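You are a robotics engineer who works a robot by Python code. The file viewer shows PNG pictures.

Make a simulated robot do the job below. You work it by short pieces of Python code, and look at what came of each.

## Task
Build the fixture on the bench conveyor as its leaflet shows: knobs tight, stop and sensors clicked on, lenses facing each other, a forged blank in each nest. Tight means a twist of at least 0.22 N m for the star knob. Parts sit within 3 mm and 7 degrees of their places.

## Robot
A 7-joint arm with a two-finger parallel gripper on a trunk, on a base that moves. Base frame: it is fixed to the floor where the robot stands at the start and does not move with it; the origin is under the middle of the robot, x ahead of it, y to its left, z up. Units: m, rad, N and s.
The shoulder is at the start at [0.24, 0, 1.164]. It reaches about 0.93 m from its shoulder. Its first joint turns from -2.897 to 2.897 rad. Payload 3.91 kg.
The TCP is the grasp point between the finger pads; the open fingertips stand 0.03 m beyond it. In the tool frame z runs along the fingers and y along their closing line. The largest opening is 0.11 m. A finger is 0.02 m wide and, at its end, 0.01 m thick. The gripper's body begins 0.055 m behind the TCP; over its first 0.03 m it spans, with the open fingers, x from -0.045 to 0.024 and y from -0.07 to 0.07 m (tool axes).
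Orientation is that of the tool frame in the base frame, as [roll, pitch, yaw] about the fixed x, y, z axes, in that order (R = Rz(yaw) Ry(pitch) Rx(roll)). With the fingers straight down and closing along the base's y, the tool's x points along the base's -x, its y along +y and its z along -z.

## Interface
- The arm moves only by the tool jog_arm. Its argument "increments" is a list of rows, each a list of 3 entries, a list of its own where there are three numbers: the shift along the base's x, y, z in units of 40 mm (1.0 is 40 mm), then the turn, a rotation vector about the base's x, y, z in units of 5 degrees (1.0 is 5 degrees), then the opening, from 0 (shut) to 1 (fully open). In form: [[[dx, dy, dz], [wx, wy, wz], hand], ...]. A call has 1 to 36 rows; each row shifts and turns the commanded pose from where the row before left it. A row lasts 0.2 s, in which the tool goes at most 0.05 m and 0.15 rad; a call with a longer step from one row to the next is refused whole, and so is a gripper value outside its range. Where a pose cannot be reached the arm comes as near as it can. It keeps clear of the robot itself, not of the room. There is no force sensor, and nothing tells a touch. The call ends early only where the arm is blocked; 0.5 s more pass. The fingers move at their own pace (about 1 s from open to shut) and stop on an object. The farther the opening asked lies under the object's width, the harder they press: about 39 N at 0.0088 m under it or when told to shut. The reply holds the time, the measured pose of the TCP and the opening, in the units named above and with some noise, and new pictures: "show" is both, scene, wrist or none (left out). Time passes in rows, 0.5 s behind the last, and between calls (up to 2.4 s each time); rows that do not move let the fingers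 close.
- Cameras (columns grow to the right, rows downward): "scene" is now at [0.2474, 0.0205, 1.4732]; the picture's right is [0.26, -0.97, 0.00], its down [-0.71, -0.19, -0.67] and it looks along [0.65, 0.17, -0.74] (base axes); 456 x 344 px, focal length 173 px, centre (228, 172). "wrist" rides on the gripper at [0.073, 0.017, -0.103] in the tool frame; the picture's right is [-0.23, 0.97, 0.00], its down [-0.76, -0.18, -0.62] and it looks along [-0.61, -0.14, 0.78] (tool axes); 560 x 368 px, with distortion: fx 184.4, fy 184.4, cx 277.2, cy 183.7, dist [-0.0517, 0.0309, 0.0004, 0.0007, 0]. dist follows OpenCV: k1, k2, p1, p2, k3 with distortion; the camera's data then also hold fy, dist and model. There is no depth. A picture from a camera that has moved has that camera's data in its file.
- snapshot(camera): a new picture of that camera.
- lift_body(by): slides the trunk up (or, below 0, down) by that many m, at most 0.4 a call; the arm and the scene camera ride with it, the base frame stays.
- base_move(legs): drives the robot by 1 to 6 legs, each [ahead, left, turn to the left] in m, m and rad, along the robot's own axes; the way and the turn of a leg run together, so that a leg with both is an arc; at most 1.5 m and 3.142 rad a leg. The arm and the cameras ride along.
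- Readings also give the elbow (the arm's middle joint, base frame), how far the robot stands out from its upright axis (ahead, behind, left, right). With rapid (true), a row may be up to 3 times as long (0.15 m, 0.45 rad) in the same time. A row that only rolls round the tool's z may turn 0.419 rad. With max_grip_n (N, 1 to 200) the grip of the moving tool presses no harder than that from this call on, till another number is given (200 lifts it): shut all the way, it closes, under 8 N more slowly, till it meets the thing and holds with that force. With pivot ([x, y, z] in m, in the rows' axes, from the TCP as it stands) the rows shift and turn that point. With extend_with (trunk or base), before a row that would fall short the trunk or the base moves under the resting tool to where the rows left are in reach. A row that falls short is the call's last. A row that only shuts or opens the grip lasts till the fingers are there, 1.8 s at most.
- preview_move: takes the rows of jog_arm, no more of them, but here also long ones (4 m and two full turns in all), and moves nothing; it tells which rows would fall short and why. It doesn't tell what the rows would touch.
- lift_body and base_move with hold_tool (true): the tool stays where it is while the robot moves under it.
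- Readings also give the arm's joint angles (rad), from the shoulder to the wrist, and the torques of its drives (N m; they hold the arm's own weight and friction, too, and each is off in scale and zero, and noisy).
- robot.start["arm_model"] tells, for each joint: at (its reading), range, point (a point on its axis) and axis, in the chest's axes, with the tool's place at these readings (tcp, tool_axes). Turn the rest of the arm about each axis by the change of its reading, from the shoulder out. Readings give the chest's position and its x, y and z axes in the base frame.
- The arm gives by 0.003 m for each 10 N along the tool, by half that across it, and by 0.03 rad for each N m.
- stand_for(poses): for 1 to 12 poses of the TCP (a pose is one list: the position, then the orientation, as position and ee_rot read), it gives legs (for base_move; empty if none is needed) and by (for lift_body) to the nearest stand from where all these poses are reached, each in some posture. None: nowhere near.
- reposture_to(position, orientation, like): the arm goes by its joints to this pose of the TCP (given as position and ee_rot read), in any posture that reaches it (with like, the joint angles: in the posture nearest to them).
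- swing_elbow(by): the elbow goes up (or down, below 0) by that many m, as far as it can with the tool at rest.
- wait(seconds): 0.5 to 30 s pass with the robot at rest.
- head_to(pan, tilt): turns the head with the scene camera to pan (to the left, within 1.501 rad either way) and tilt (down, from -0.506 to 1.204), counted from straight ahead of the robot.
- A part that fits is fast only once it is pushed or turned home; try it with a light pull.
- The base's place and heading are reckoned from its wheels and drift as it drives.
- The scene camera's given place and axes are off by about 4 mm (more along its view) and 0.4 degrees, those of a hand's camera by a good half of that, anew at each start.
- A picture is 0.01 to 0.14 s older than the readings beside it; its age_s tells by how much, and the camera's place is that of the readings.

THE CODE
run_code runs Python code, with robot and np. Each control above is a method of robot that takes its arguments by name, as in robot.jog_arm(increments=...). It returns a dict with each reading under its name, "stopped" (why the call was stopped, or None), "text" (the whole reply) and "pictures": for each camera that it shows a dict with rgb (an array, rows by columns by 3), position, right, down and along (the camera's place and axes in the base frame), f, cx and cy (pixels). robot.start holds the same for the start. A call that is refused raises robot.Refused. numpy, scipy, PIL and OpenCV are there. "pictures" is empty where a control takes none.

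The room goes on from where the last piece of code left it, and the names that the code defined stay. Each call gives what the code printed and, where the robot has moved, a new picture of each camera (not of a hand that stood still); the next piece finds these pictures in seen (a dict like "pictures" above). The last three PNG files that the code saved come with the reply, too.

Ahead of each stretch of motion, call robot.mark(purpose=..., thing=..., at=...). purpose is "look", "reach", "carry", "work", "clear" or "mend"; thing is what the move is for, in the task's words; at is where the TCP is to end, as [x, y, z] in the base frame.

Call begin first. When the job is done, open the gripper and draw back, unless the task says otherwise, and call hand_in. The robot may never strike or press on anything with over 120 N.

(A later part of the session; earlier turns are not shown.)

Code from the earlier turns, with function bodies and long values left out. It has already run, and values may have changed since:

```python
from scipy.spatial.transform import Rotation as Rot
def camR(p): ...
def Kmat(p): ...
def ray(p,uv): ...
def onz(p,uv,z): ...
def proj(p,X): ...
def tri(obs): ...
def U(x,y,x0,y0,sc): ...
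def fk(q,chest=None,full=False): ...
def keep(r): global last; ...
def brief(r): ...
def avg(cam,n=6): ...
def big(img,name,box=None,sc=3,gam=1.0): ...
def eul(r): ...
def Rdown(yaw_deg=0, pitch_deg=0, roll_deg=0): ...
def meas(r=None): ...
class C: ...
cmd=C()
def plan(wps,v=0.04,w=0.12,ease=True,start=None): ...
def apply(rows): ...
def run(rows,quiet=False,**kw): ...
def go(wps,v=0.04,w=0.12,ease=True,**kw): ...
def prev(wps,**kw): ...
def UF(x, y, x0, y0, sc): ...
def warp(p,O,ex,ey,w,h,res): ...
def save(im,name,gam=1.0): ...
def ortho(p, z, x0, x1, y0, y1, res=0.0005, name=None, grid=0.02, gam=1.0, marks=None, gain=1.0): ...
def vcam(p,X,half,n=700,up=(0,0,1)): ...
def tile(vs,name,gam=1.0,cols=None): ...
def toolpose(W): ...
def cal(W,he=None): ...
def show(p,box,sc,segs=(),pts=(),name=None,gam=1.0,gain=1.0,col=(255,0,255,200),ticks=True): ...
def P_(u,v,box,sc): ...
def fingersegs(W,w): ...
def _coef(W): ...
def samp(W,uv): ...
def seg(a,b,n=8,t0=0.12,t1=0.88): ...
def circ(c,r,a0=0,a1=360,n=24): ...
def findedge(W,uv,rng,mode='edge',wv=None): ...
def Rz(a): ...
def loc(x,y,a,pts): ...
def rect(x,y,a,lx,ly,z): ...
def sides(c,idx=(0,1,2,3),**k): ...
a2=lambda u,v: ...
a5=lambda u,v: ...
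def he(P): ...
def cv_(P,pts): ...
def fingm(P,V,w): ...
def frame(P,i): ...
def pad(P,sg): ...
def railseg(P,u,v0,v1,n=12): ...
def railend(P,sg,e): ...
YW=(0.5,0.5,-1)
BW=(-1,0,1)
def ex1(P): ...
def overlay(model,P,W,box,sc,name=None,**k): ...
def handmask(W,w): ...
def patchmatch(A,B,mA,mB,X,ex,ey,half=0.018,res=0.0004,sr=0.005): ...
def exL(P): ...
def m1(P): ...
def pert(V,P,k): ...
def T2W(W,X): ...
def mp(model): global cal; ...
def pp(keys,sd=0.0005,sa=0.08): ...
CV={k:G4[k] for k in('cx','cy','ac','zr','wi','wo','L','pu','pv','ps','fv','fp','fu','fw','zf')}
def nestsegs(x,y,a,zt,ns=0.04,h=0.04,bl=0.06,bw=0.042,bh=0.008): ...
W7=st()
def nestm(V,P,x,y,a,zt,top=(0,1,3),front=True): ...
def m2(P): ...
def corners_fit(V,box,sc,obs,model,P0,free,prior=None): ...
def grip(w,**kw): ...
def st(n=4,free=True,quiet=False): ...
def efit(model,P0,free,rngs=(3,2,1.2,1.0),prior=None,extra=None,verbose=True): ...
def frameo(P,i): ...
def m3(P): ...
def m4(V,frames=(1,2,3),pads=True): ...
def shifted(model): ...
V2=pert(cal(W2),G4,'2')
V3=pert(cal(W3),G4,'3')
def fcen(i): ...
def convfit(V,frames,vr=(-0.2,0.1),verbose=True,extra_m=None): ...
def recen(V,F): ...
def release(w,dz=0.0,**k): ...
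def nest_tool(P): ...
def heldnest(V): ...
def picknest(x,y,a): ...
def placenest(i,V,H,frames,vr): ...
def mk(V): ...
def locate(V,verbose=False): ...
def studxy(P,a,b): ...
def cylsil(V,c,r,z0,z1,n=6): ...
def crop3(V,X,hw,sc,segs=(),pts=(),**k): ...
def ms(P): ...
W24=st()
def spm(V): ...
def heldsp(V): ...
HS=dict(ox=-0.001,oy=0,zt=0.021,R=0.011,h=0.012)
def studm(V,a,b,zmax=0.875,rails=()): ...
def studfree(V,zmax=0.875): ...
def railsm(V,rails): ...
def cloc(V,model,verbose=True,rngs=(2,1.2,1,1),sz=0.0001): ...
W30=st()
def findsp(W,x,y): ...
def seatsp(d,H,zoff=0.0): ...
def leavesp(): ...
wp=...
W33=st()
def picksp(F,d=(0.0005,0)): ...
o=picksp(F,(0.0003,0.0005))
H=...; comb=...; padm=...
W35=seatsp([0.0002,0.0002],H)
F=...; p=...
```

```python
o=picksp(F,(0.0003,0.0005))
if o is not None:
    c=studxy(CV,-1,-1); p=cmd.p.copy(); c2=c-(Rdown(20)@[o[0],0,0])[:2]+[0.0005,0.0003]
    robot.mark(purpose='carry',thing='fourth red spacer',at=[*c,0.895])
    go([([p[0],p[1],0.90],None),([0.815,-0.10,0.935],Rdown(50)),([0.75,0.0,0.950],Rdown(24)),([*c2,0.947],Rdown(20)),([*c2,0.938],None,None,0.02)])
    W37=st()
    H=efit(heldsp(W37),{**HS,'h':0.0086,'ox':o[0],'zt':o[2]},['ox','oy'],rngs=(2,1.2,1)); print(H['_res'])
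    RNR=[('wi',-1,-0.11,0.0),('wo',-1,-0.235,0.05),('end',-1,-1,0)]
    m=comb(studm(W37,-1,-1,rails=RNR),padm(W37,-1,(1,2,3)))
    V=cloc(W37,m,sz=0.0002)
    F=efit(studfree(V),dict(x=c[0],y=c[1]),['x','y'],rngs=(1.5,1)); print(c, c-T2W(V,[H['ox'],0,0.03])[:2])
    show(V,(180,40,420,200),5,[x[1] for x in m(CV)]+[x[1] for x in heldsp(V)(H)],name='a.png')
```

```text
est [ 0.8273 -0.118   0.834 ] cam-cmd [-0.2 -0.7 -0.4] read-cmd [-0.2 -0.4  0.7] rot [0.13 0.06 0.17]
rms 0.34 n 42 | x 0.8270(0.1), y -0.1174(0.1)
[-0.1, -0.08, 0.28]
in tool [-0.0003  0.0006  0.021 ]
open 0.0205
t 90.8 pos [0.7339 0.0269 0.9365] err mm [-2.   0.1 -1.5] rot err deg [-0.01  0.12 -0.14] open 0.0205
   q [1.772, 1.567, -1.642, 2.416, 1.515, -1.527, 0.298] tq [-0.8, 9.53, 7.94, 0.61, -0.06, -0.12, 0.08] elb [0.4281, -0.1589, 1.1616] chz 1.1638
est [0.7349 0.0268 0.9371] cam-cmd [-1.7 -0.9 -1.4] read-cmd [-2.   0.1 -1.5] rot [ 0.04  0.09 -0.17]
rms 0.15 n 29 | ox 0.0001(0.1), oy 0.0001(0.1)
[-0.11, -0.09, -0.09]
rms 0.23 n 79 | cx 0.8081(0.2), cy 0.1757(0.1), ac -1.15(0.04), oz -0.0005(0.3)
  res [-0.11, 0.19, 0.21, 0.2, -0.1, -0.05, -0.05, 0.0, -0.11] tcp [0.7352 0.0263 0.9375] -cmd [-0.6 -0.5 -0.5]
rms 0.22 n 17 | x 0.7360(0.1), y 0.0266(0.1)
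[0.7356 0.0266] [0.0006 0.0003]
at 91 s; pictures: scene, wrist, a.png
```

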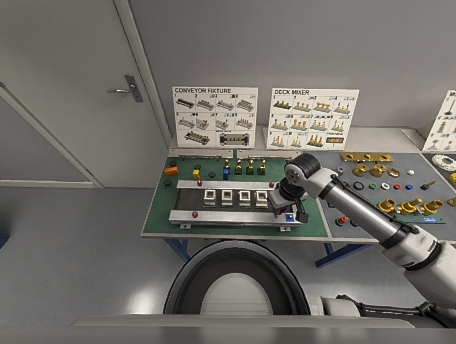

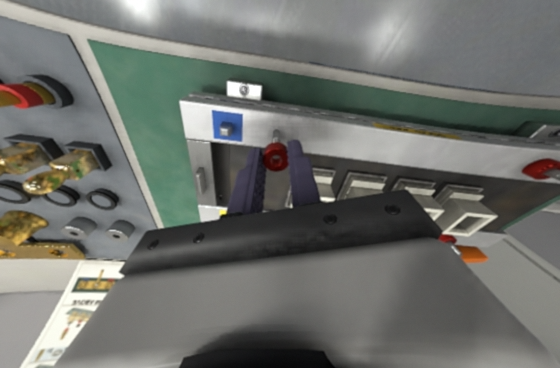

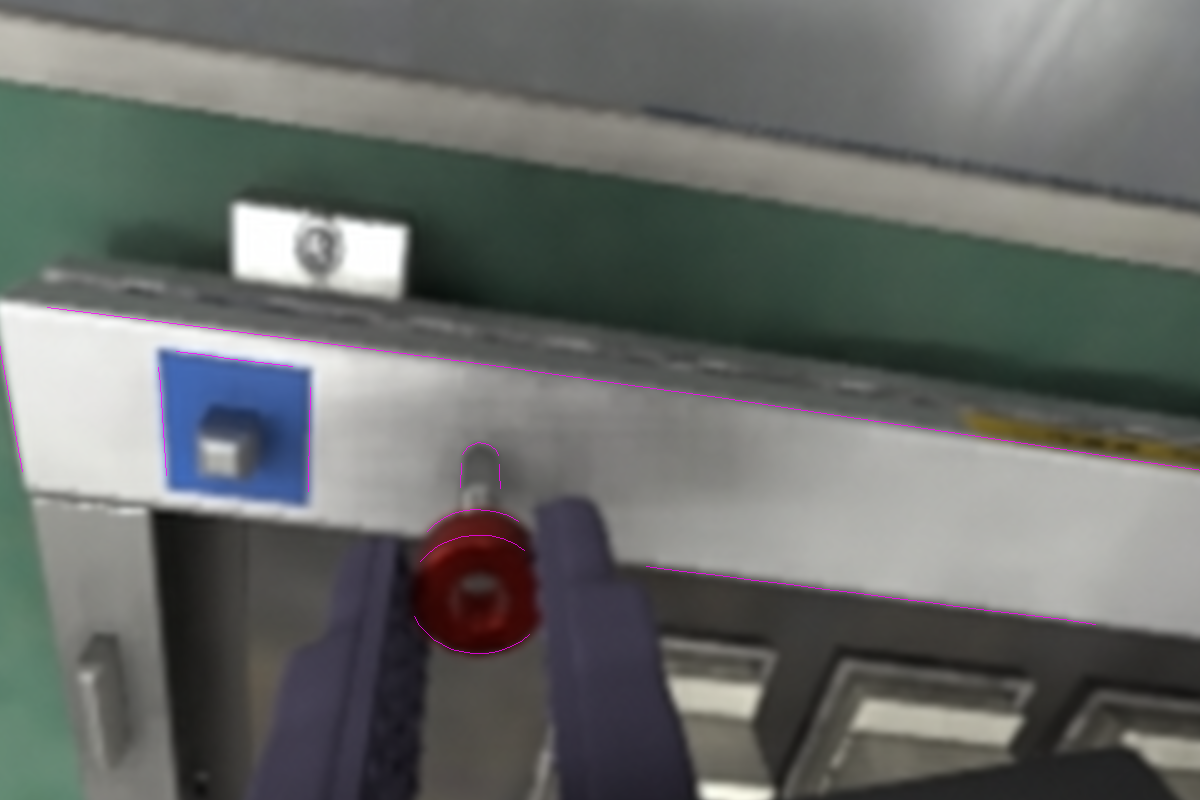

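```python
W38=seatsp([0.0002,0.0001],H)
I1=ortho(V3,0.812,1.05,1.17,0.0,0.42,0.0003,grid=0.02); I2=ortho(V2,0.812,1.05,1.17,-0.2,0.55,0.0003*75/42,grid=0.05)
tile([np.vstack([np.asarray(I1)[:,:1400],np.asarray(I2)[:,:1400]])],'b.png')
tile([show(W7,(20,0,300,220),5)],'c.png')
```

```text
t 92.1 pos [0.7346 0.0261 0.9204] err mm [-1.5 -0.8  0.4] rot err deg [-0.05  0.04 -0.03] open 0.0205
   q [1.768, 1.546, -1.689, 2.41, 1.466, -1.511, 0.295] tq [-1.4, 9.71, 7.68, 0.39, -0.05, 0.03, 0.1] elb [0.4248, -0.1608, 1.149] chz 1.1638
est [0.7343 0.026  0.92  ] cam-cmd [-2.  -1.  -0.4] read-cmd [-1.5 -0.8  0.4] rot [-0.04  0.07  0.03]
rms 0.26 n 29 | ox 0.0001(0.1), oy 0.0001(0.1)
t 92.9 pos [0.7347 0.0259 0.8948] err mm [-1.4 -1.   1.8] rot err deg [-0.09  0.15 -0.03] open 0.0205
   q [1.763, 1.513, -1.761, 2.395, 1.393, -1.487, 0.293] tq [-1.33, 9.2, 7.63, 0.05, -0.73, 0.65, 0.04] elb [0.4274, -0.1616, 1.1346] chz 1.1639
est [0.7346 0.0259 0.8942] cam-cmd [-1.6 -1.   0.7] read-cmd [-1.4 -1.   1.8] rot [-0.05  0.16 -0.01]
at 93 s; pictures: scene, wrist, a.png, b.png, c.png
```

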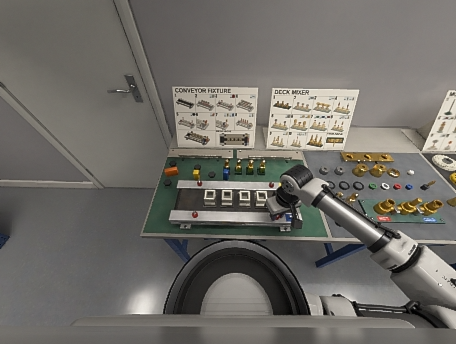

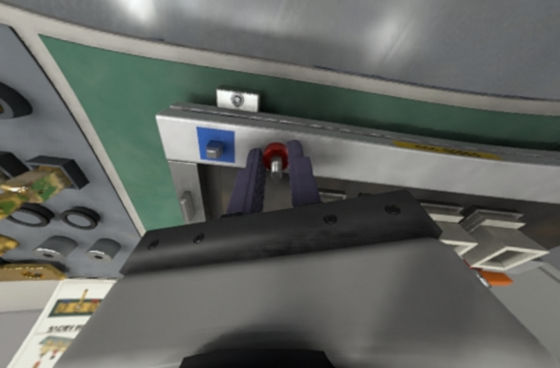

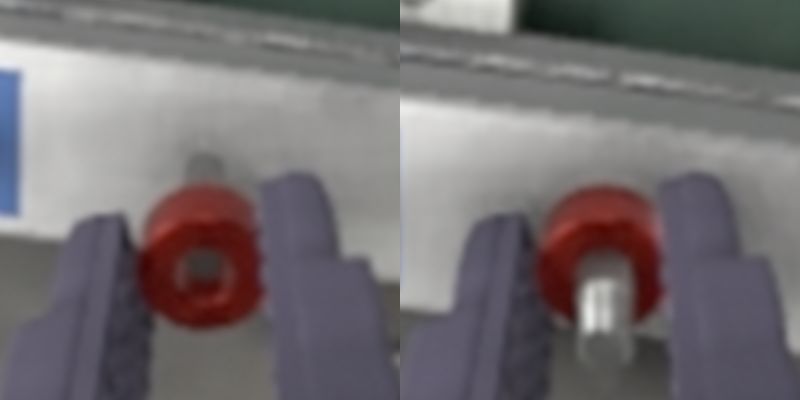

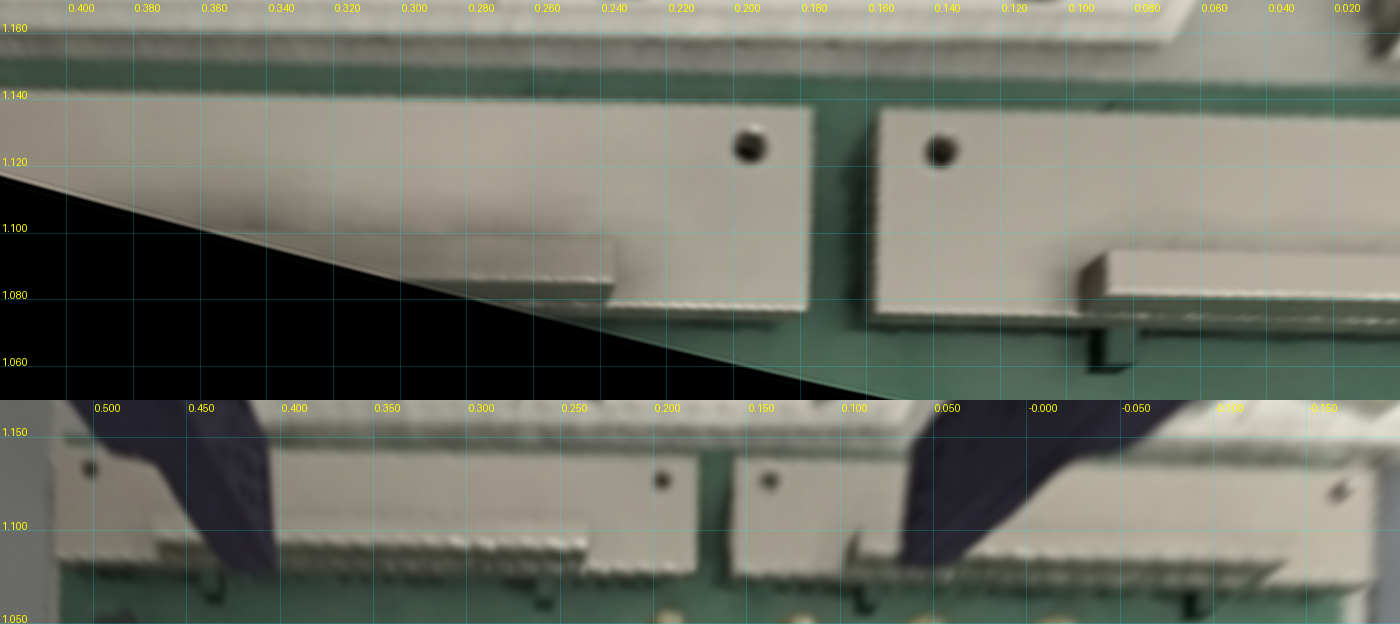

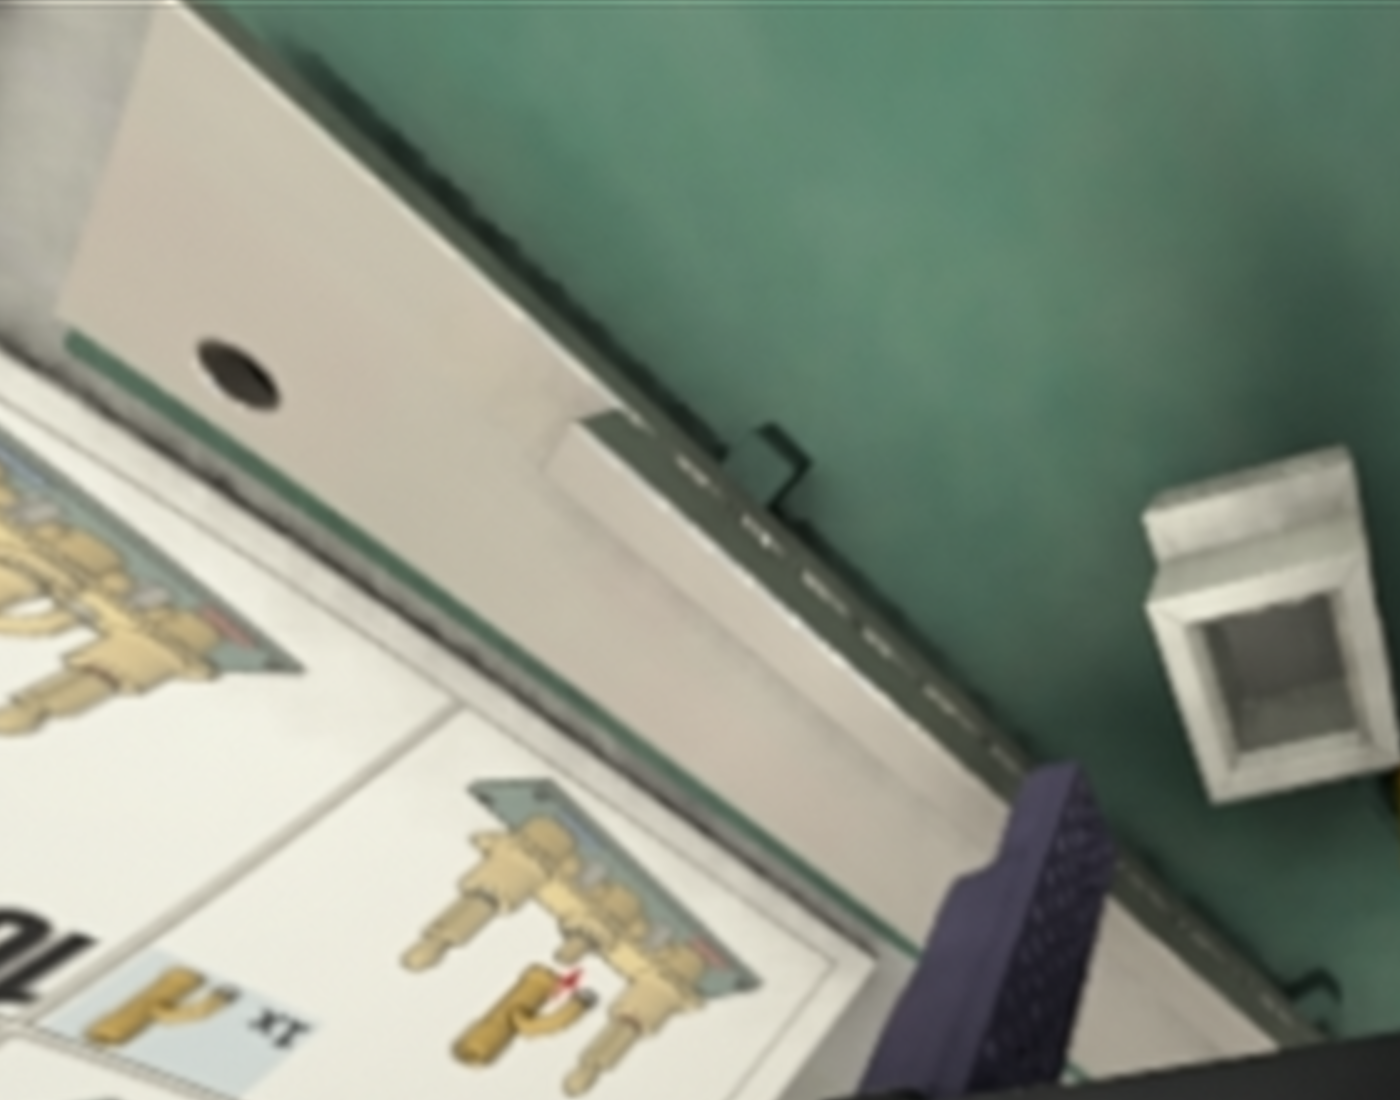

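```python
PL=dict(Rx=1.1045,Ry=-0.012,aR=-1.1,Lx=1.110,Ly=0.345,aL=-1.1,pw=0.060,pl=0.336,pz=0.8115,pt=0.006,hu=0.0178,hv=0.150,hr=0.0048,rl=0.222,rw=0.013,rh=0.012)
def pl_(P,k,pts): return loc(P[k+'x'],P[k+'y'],P['a'+k],pts)
def platewire(P,k):
    w=P['pw']/2; l=P['pl']/2; z=P['pz']; r=P['rl']/2; o=[]
    o.append(pl_(P,k,[[w,l,z],[w,0,z],[w,-l,z],[-w,-l,z],[-w,0,z],[-w,l,z],[w,l,z]]))
    o.append(pl_(P,k,[[-w,-l,z-P['pt']],[-w,0,z-P['pt']],[-w,l,z-P['pt']]]))
    zz=z+P['rh']; o.append(pl_(P,k,[[-w+P['rw'],r,zz],[-w+P['rw'],-r,zz],[-w,-r,zz],[-w,r,zz],[-w+P['rw'],r,zz]]))
    for sg in(1,-1): o.append(pl_(P,k,circ([P['hu'],sg*P['hv'],z],P['hr'])))
    return [np.vstack([np.linspace(a,b,6) for a,b in zip(x[:-1],x[1:])]) for x in o]
ws=platewire(PL,'R')+platewire(PL,'L')
tile([show(W7,(20,0,220,160),4,ws),show(W33,(0,100,200,260),4,ws),show(V3,(100,0,300,160),4,ws),show(W24,(0,100,200,260),4,ws)],'a.png',cols=2)
show(W30,(130,130,530,250),4,ws,name='b.png');
```

```text
at 93 s; pictures: a.png, b.png
```

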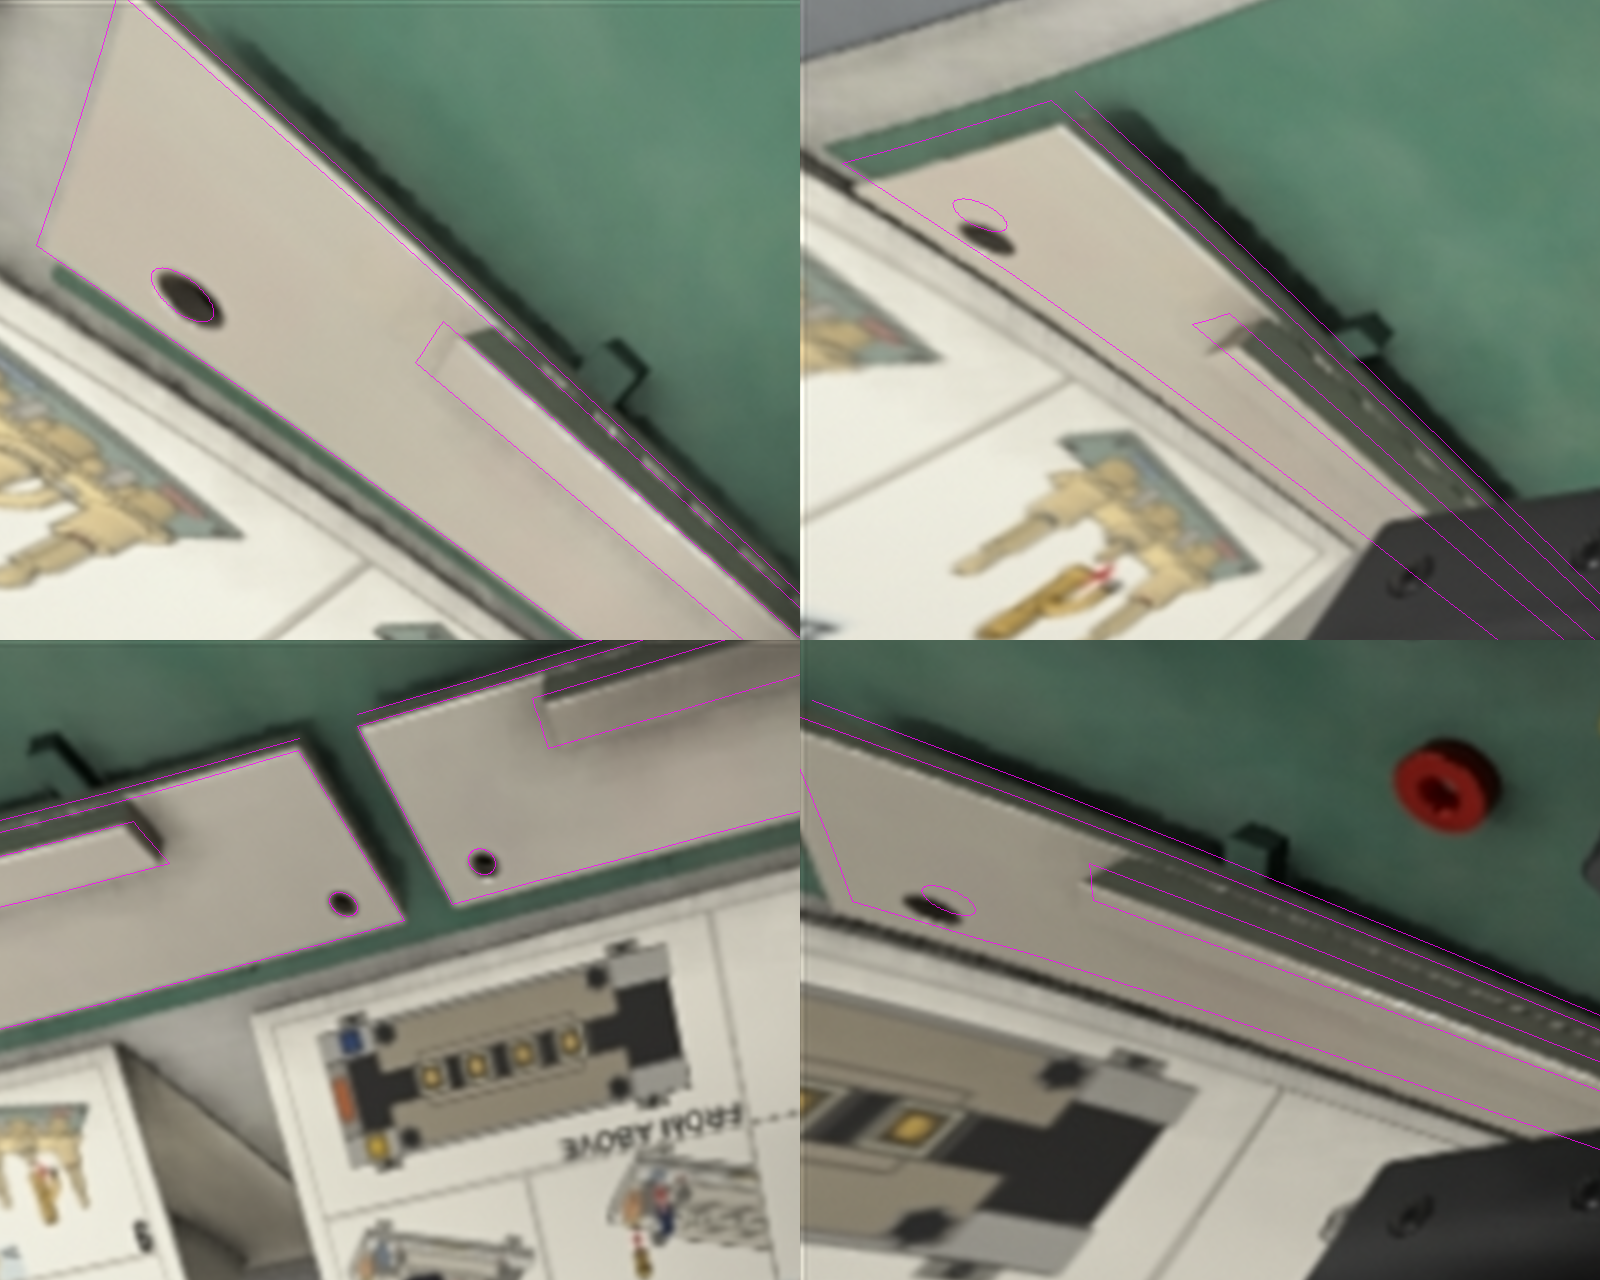

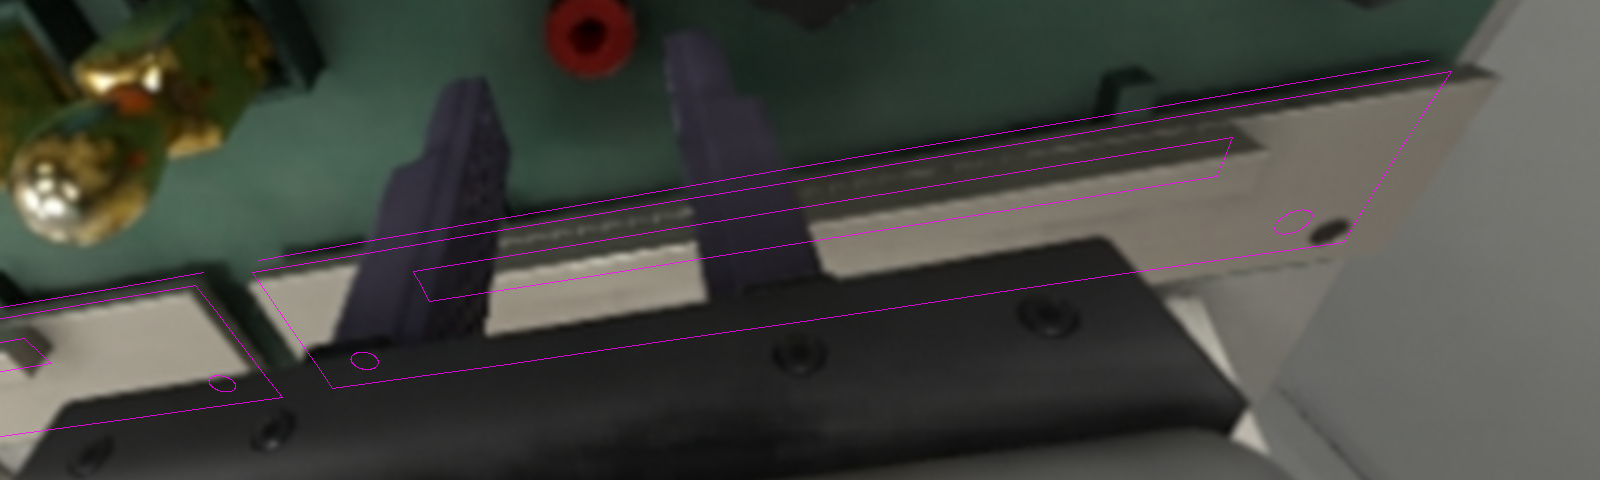

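```python
def feat(P,k,n):
    w=P['pw']/2; l=P['pl']/2; z=P['pz']; r=P['rl']/2; sg=1 if n[-1]=='+' else -1
    return pl_(P,k,[{'h':[P['hu'],sg*P['hv'],z],'c':[-w,sg*l,z],'o':[w,sg*l,z],'r':[-w,sg*r,z+P['rh']]}[n[0]]])[0]
OB=[('7',(20,0),4,'R','h-',(192,302)),('7',(20,0),4,'R','r-',(466,338)),('33',(0,100),4,'R','h-',(187,239)),('33',(0,100),4,'R','c-',(263,124)),('33',(0,100),4,'R','r-',(438,339)),
('3',(100,0),4,'R','h+',(343,263)),('3',(100,0),4,'L','h-',(484,223)),('3',(100,0),4,'R','c+',(299,111)),('3',(100,0),4,'R','o+',(402,281)),('3',(100,0),4,'L','c-',(360,89)),('3',(100,0),4,'L','o-',(453,267)),('3',(100,0),4,'L','r-',(547,63)),('3',(100,0),4,'R','r+',(125,184)),
('24',(0,100),4,'L','h-',(132,268)),('24',(0,100),4,'L','r-',(284,241)),('30',(130,130),4,'L','h+',(1329,232)),('30',(130,130),4,'L','c+',(1501,77)),('30',(130,130),4,'L','r+',(1268,149)),('30',(130,130),4,'L','c-',(250,287)),('30',(130,130),4,'R','c+',(191,290))]
VW={'7':W7,'33':W33,'3':V3,'24':W24,'30':W30}
def exP(P): return np.concatenate([proj(pert(VW[v],P,v),feat(P,k,n))-P_(*uv,b,sc) for v,b,sc,k,n,uv in OB])
PPl=pp(VW.keys(),0.0006,0.06)
Q={**PL,**{k:0. for k in PPl}}
Q=efit(lambda P:[],Q,['Rx','Ry','aR','Lx','Ly','aL','pw','pl','pz','hu','hv','rl','rh']+list(PPl),rngs=(0,),prior=PPl,extra=exP)
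PL.update({k:Q[k] for k in PL}); ws=platewire(PL,'R')+platewire(PL,'L')
pv=lambda k:pert(VW[k],Q,k)
tile([show(pv('7'),(20,0,220,160),4,ws),show(pv('33'),(0,100,200,260),4,ws),show(pv('3'),(100,0,300,160),4,ws),show(pv('24'),(0,100,200,260),4,ws)],'a.png',cols=2)
print('leaflet foot',onz(pv('7'),[P_(0,265,(20,0),4),P_(540,640,(20,0),4)],0.80),onz(pv('33'),[P_(0,160,(0,100),4),P_(555,548,(0,100),4)],0.80))
```

```text
rms 0.30 n 70 | Rx 1.0989(0.5), Ry -0.0075(0.4), aR -1.41(0.12), Lx 1.1071(0.5), Ly 0.3481(0.5), aL -1.36(0.11), pw 0.0582(0.4), pl 0.3348(0.6), pz 0.8191(0.5), hu 0.0175(0.3), hv 0.1499(0.3), rl 0.2193(0.6), rh 0.0125(0.3)
leaflet foot [[ 1.1524 -0.1915  0.8   ]
 [ 1.1552 -0.0696  0.8   ]] [[ 1.1573 -0.1832  0.8   ]
 [ 1.1636 -0.0007  0.8   ]]
at 93 s; pictures: a.png
```

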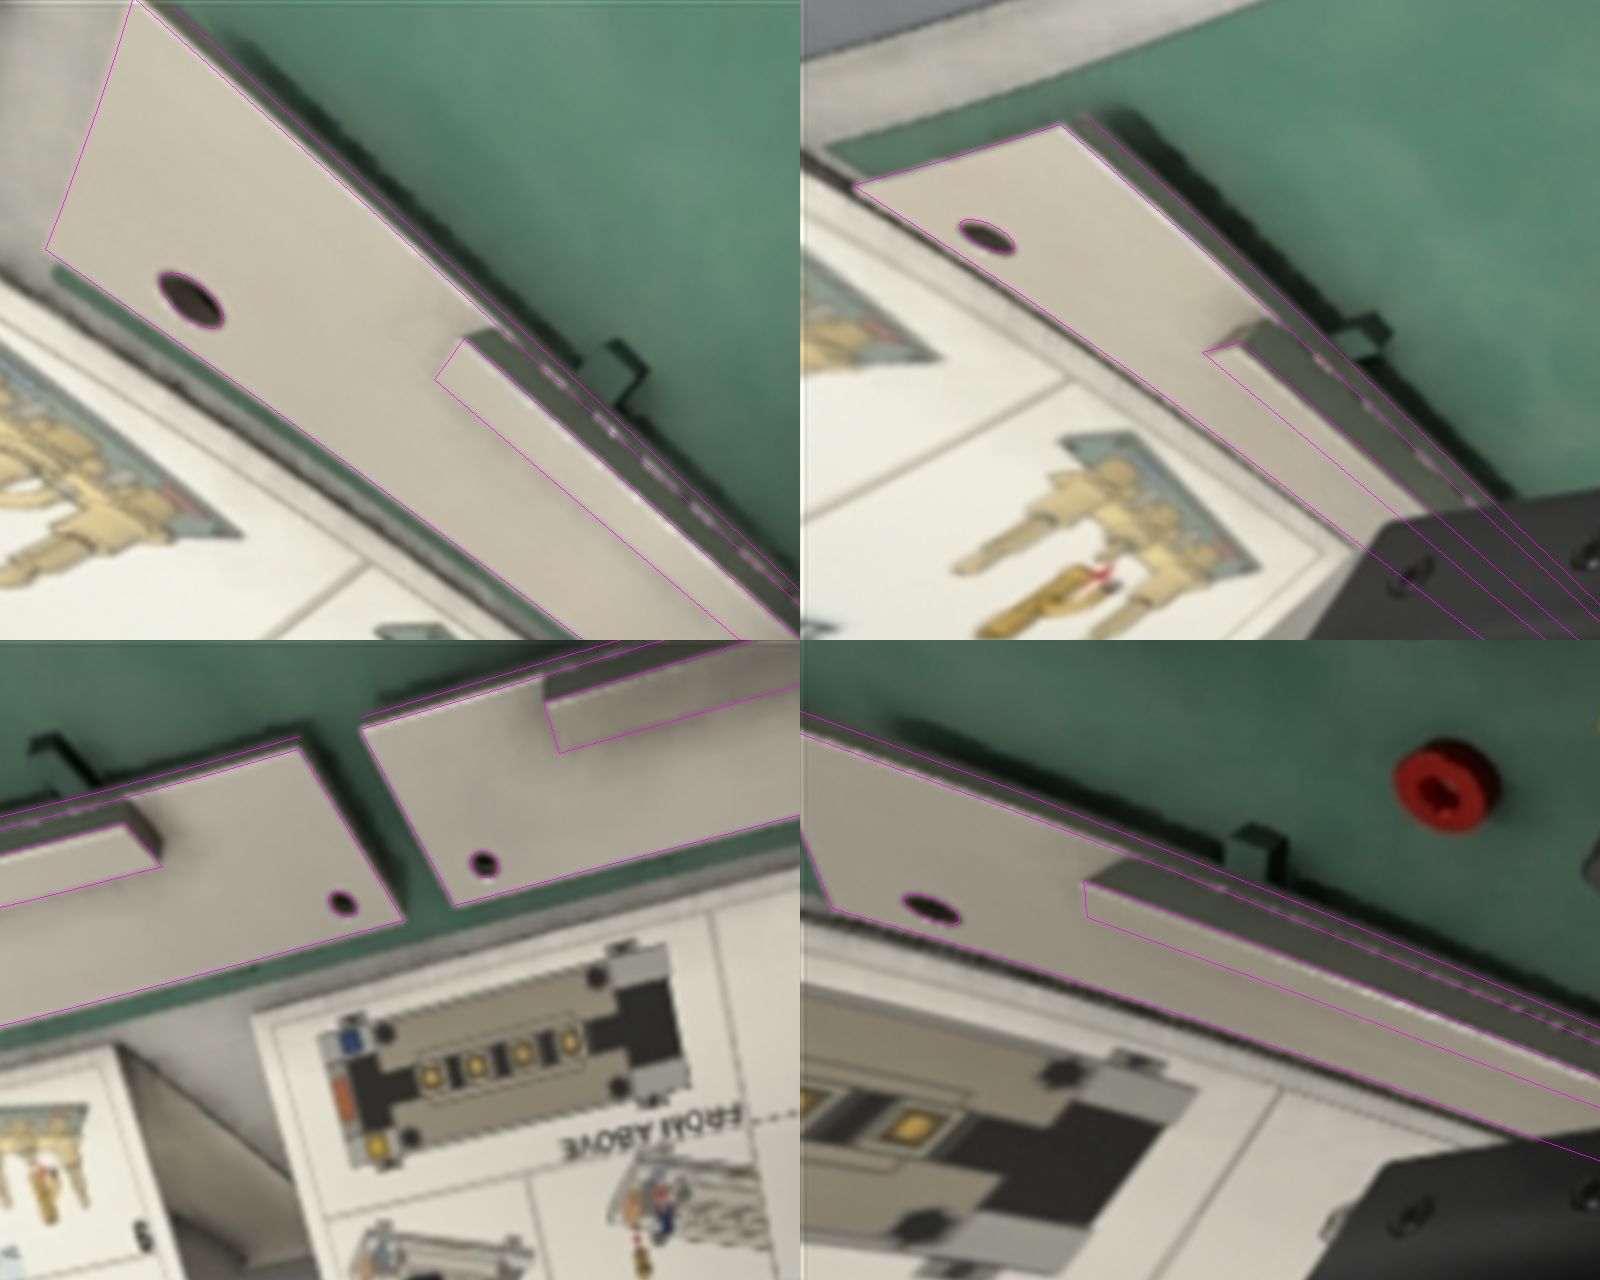

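```python
p=leavesp()
robot.mark(purpose='reach',thing='guide plate',at=[1.099,-0.0075,0.839])
wp=[([p[0],p[1],0.94],None),([0.77,0.015,0.958],Rdown(28),0.045),([1.04,-0.06,0.95],Rdown(82),0.072),([1.097,-0.072,0.925],Rdown(88.6),0.074),([1.0975,-0.065,0.905],None,None,0.03)]
prev(wp); go(wp)
W39=st(6)
show(W39,(0,0,560,240),3,ws,name='a.png');
```

```text
every row is in reach
t 97.3 pos [ 1.0992 -0.066   0.9053] err mm [ 1.7 -1.   0.3] rot err deg [-0.06  0.09 -0.04] open 0.0738
   q [0.792, 1.494, -1.585, 0.798, 1.525, -1.51, -1.541] tq [-0.8, 20.36, 6.63, 0.52, -0.07, 0.03, 0.13] elb [0.7398, -0.0328, 1.1345] chz 1.1637
est [ 1.0985 -0.0653  0.9053] cam-cmd [ 1.2 -0.8  0.9] read-cmd [ 1.7 -1.   0.3] rot [0.01 0.2  0.01]
at 97 s; pictures: scene, wrist, a.png
```

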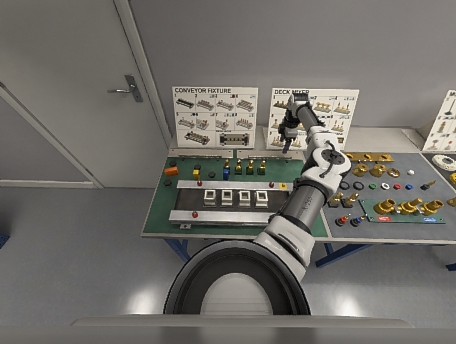

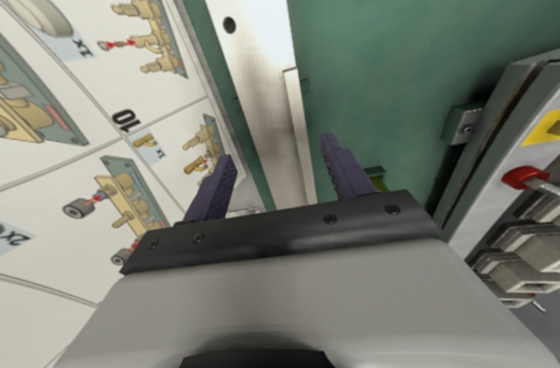

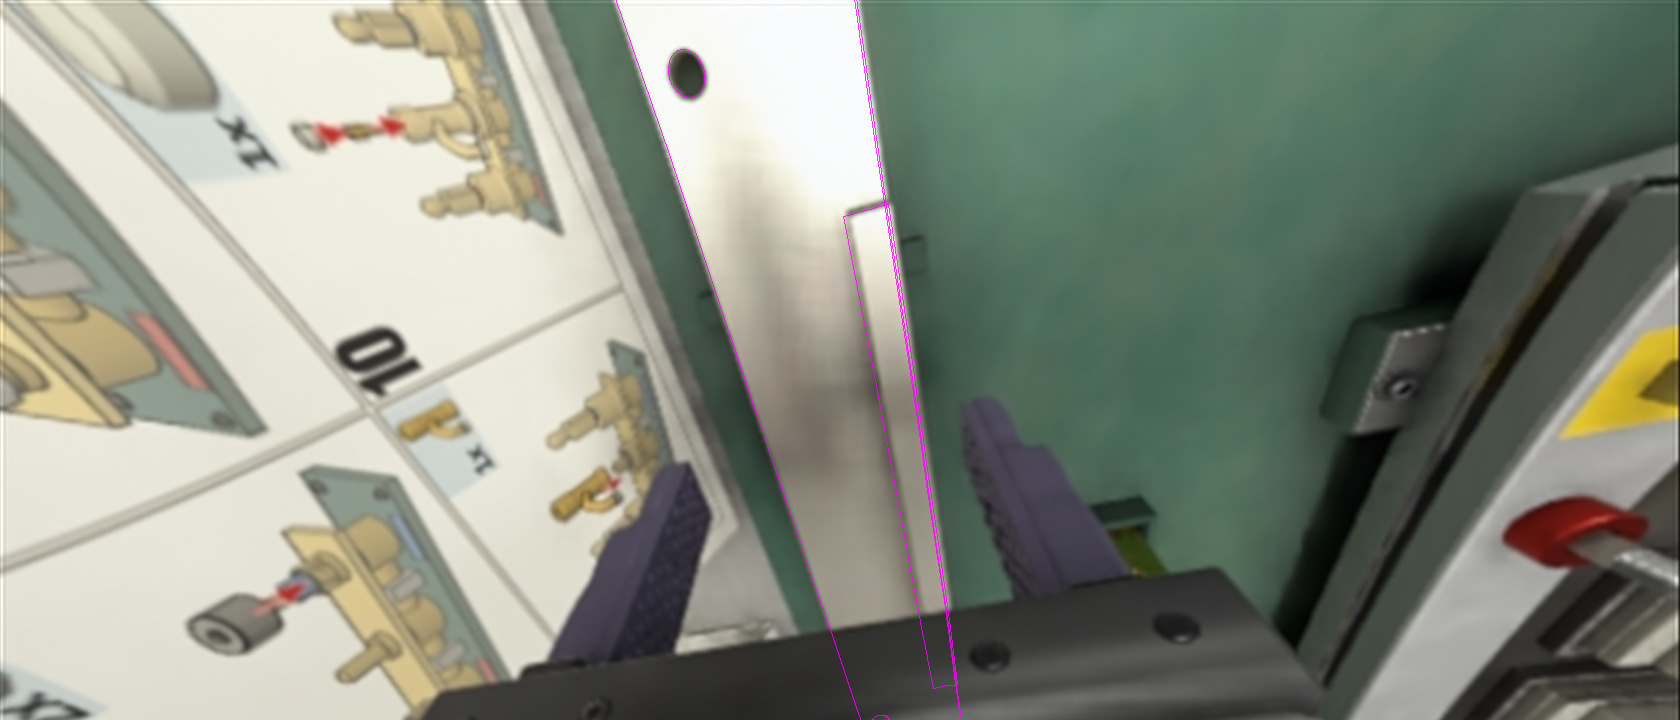

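```python
def platem(V,k,v0,v1,hole=None):
    def f(P):
        w=P['pw']/2; z=P['pz']
        o=[(V,pl_(P,k,seg([w,v0,z],[w,v1,z],20,0,1))),(V,pl_(P,k,seg([-w,max(v0,-0.1),z+P['rh']],[-w,min(v1,0.1),z+P['rh']],16,0,1)))]
        if hole: o+=[(V,pl_(P,k,circ([P['hu'],hole*P['hv'],z],P['hr'],0,340,18))),(V,pl_(P,k,seg([-w,hole*0.118,z],[-w,hole*0.15,z],8,0,1)))]
        return o
    return f
Q=efit(platem(W39,'R',-0.16,0.03,-1),PL,['Rx','Ry','aR','pw','hu','hr','rh'],rngs=(1.5,1,1),prior={'rh':(0.0125,0.0005)}); print(Q['_res'])
PL39=dict(Q)
x,y=Q['Rx']-0.0006,Q['Ry']+0.0003
go([([x,y-0.012,0.888],Rdown(90+Q['aR'])),([x,y,0.868],None),([x,y,0.839],None,None,0.018)],v=0.035)
W40=st(6)
show(W40,(0,0,560,240),3,platewire(Q,'R'),name='a.png');
```

```text
rms 0.12 n 63 | Rx 1.0984(0.1), Ry -0.0074(0.1), aR -1.21(0.05), pw 0.0595(0.1), hu 0.0176(0.1), hr 0.0050(0.1), rh 0.0124(0.5)
[-0.01, -0.01, 0.0, -0.08]
t 98.7 pos [ 1.0981 -0.007   0.8384] err mm [ 0.3  0.1 -0.6] rot err deg [-0.06  0.09 -0.23] open 0.0738
   q [0.773, 1.415, -1.653, 0.915, 1.497, -1.415, -1.396] tq [-1.21, 19.16, 7.5, 0.39, -0.07, 0.0, 0.09] elb [0.7406, -0.0257, 1.1] chz 1.1614
est [ 1.0976 -0.0072  0.8384] cam-cmd [-1.4 -1.3 -1.3] read-cmd [ 0.3  0.1 -0.6] rot [-0.07  0.17 -0.19]
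at 99 s; pictures: scene, wrist, a.png
```

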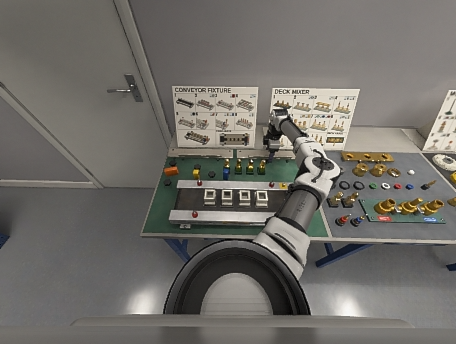

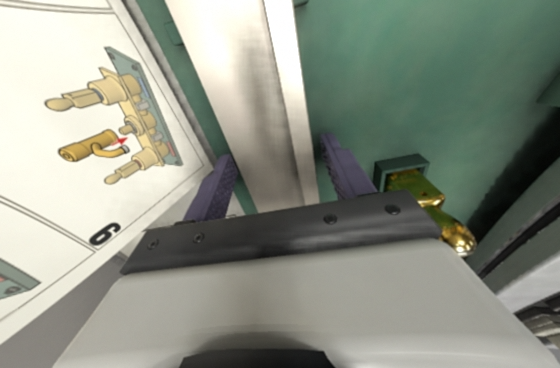

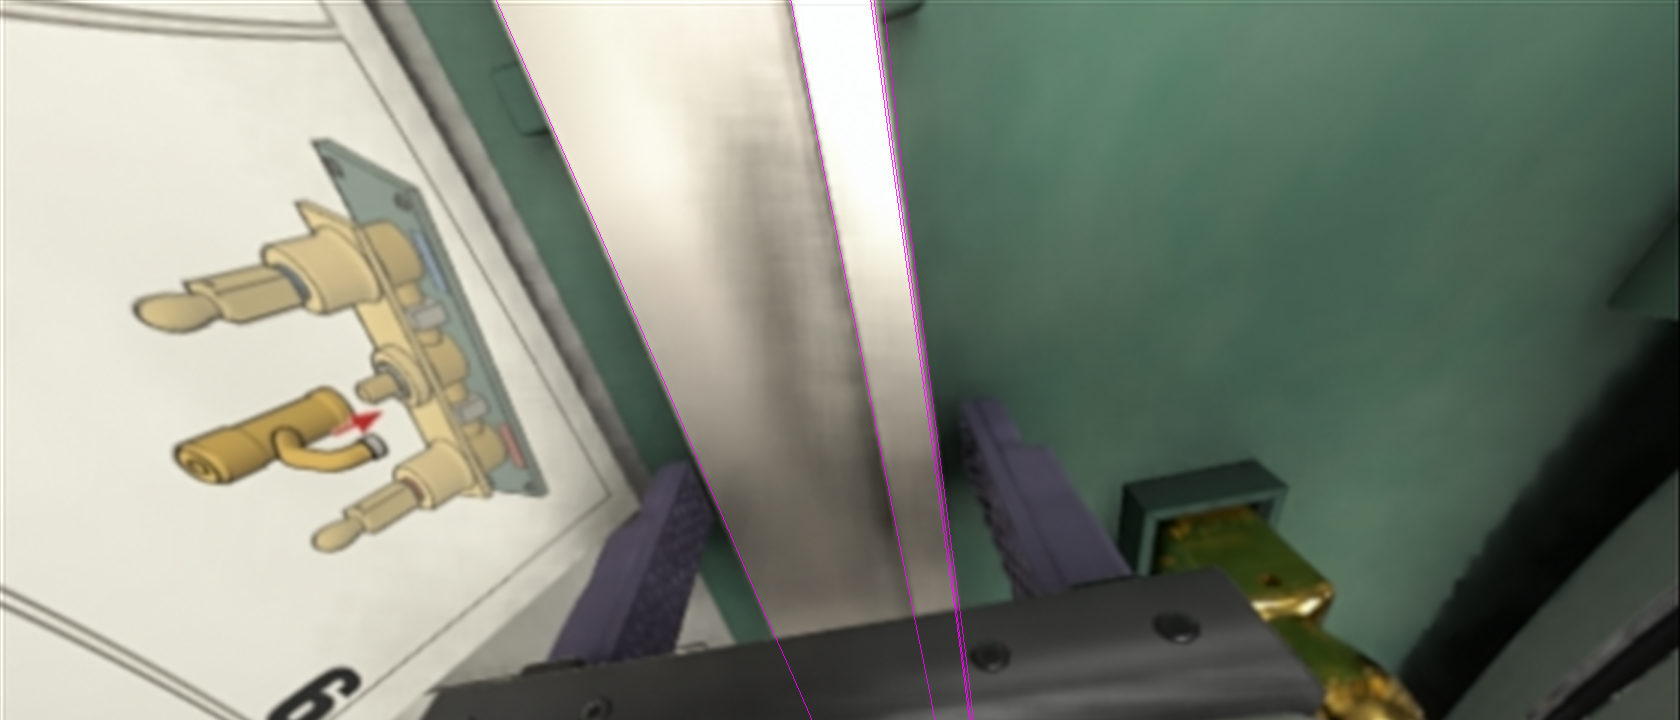

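```python
a=ortho(W39,0.813,1.05,1.15,-0.12,-0.07,0.0001,grid=0.005,gain=1.5); b=ortho(W40,0.813,1.05,1.15,-0.12,-0.07,0.0001,grid=0.005,gain=1.5)
grip(0.0); W41=st(6)
c_=ortho(W41,0.813,1.05,1.15,-0.12,-0.07,0.0001,grid=0.005,gain=1.5)
tile([a,b,c_],'a.png')
for W in(W40,W41):
    Q=efit(platem(W,'R',-0.085,0.03),PL39,['Rx','aR','pz'],rngs=(2,1,1)); print(Q['_res'], 'centre in tool',W['tR'].T@(np.array([Q['Rx'],Q['Ry'],Q['pz']])-W['tp']))
```

```text
t 99.9 pos [ 1.0982 -0.0069  0.8386] err mm [ 0.4  0.2 -0.4] rot err deg [-0.06  0.04 -0.23] open 0.0589
   q [0.775, 1.415, -1.653, 0.916, 1.496, -1.414, -1.395] tq [-0.72, 19.21, 7.52, 0.89, -0.06, 0.2, 0.16] elb [0.7406, -0.0257, 1.1] chz 1.1614
est [ 1.0976 -0.0072  0.8385] cam-cmd [-1.4 -1.2 -1.2] read-cmd [ 0.4  0.2 -0.4] rot [-0.07  0.09 -0.18]
rms 0.19 n 36 | Rx 1.0991(0.1), aR -1.14(0.06), pz 0.8188(0.2)
[0.0, -0.01] centre in tool [ 0.0001 -0.0015  0.0196]
rms 0.17 n 35 | Rx 1.0978(0.1), aR -1.13(0.07), pz 0.8188(0.2)
[0.01, 0.09] centre in tool [ 0.0002 -0.0002  0.0197]
at 100 s; pictures: scene, wrist, a.png
```

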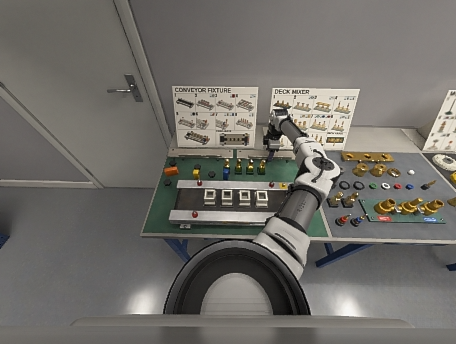

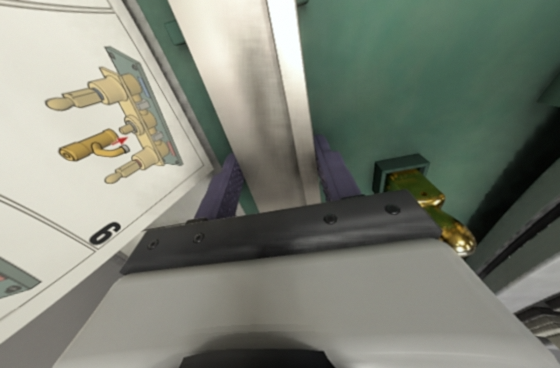

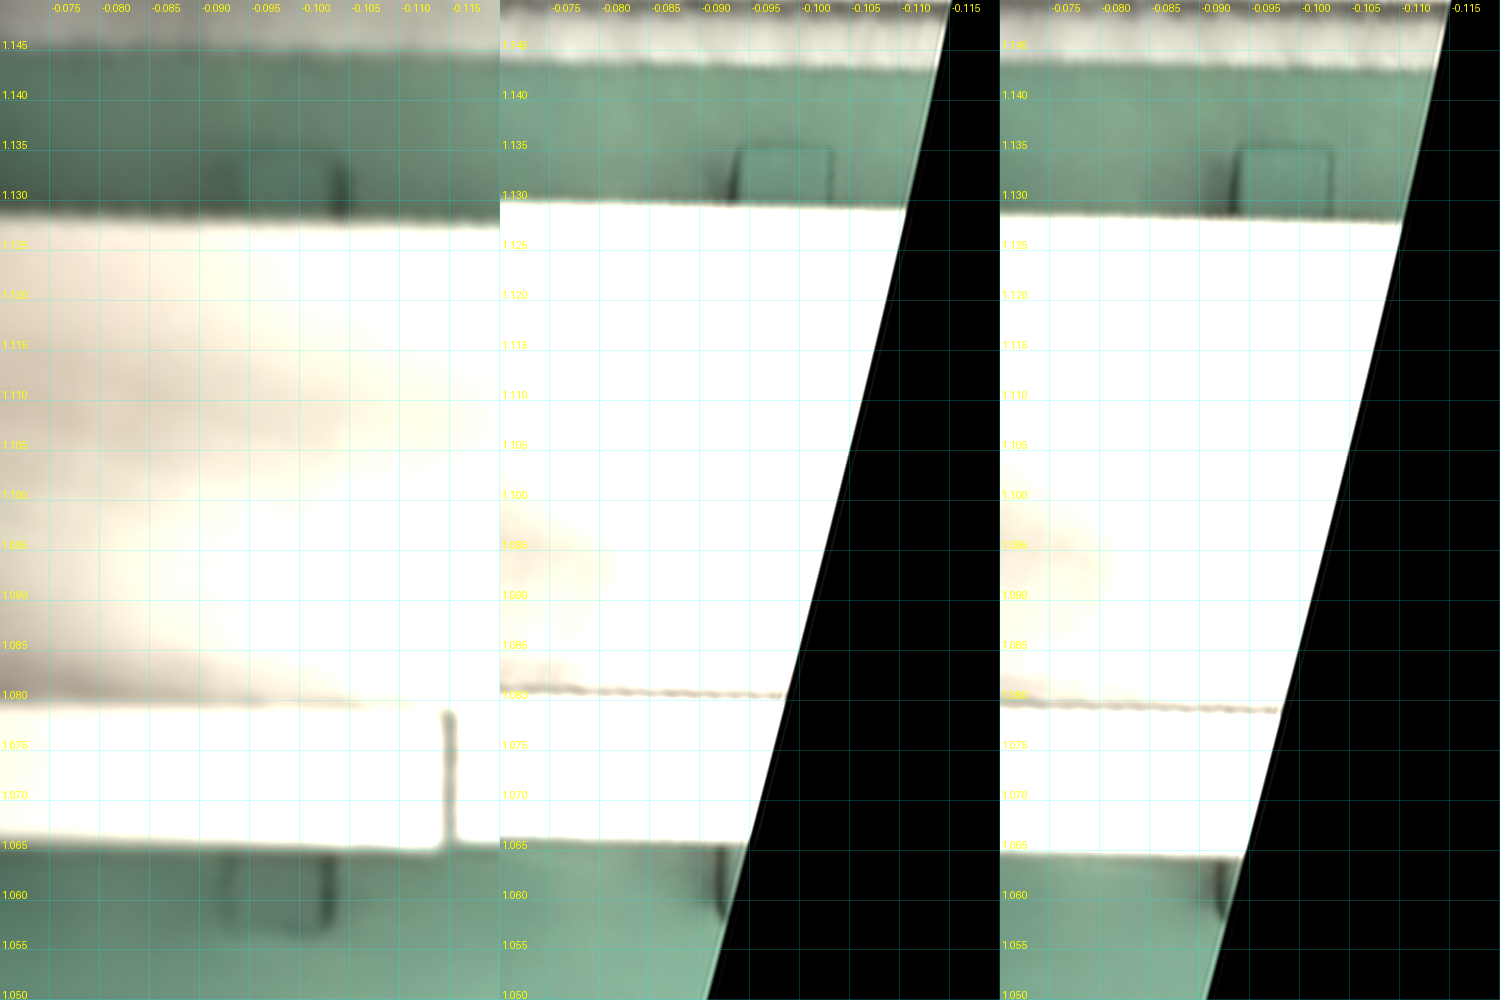

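```python
PL.update({k:PL39[k] for k in('pw','hu','hr','rh')})
c=cv_(CV,[[-(CV['su']-PL['hu']),0,0]])[0][:2]+[0.0005,0]
robot.mark(purpose='carry',thing='guide plate',at=[*c,0.899])
p=cmd.p.copy()
wp=[([p[0],p[1],0.86],None,None,0.015),([p[0],p[1],0.925],None,None,0.03),([1.07,0.01,0.965],Rdown(85)),([0.96,0.075,0.972],Rdown(45)),([0.87,0.125,0.972],Rdown(-10)),([0.775,0.168,0.965],Rdown(-80)),([*c,0.952],Rdown(-91.2)),([*c,0.932],None,None,0.015)]
rows=plan(wp,w=0.14); print(len(rows)); print(robot.preview_move(increments=rows[:36])['text'])
run(rows)
W42=st(6)
def heldpl(V,x0=-0.03,x1=0.085):
    def f(P):
        Rr=Rot.from_euler('zyx',[P['ayaw'],P['apit'],P['arol']],degrees=True).as_matrix(); w=PL['pw']/2
        T=lambda pts:T2W(V,np.array(pts)@Rr.T+[0,P['oy'],P['zt']])
        return [(V,T(seg([x0,-w,0],[x1,-w,0],20,0,1))),(V,T(seg([x0,w,-PL['rh']],[x1,w,-PL['rh']],20,0,1)))]
    return f
HP=dict(ayaw=0,apit=0,arol=0,oy=-0.0002,zt=0.0197)
for W in(W41,W42):
    H=efit(heldpl(W),HP,['ayaw','apit','oy','zt'],rngs=(2,1,1)); print(H['_res'])
show(W42,(0,0,560,240),3,[m[1] for m in heldpl(W42)(H)]+[np.vstack([frameo(CV,i),frameo(CV,i)[:1]]) for i in range(4)],name='a.png');
```

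```text
30
every row is in reach
t 106.3 pos [0.7547 0.1777 0.9311] err mm [-1.9  1.4 -0.9] rot err deg [ 0.11 -0.09  0.29] open 0.0589
   q [1.314, 1.625, -1.681, 2.501, 1.513, -1.459, 2.77] tq [-1.26, 10.43, 9.33, 0.57, 0.08, -0.02, 0.1] elb [0.5873, -0.1428, 1.1773] chz 1.1623
est [0.7563 0.1771 0.9315] cam-cmd [ 0.7  0.7 -0.5] read-cmd [-1.9  1.4 -0.9] rot [ 0.1  -0.1   0.34]
rms 0.16 n 39 | ayaw -0.28(0.07), apit -0.32(0.25), oy -0.0002(0.1), zt 0.0194(0.2)
[-0.0, -0.01]
rms 0.29 n 35 | ayaw -0.39(0.09), apit -0.98(0.32), oy -0.0003(0.1), zt 0.0197(0.3)
[-0.01, 0.03]
at 106 s; pictures: scene, wrist, a.png
```

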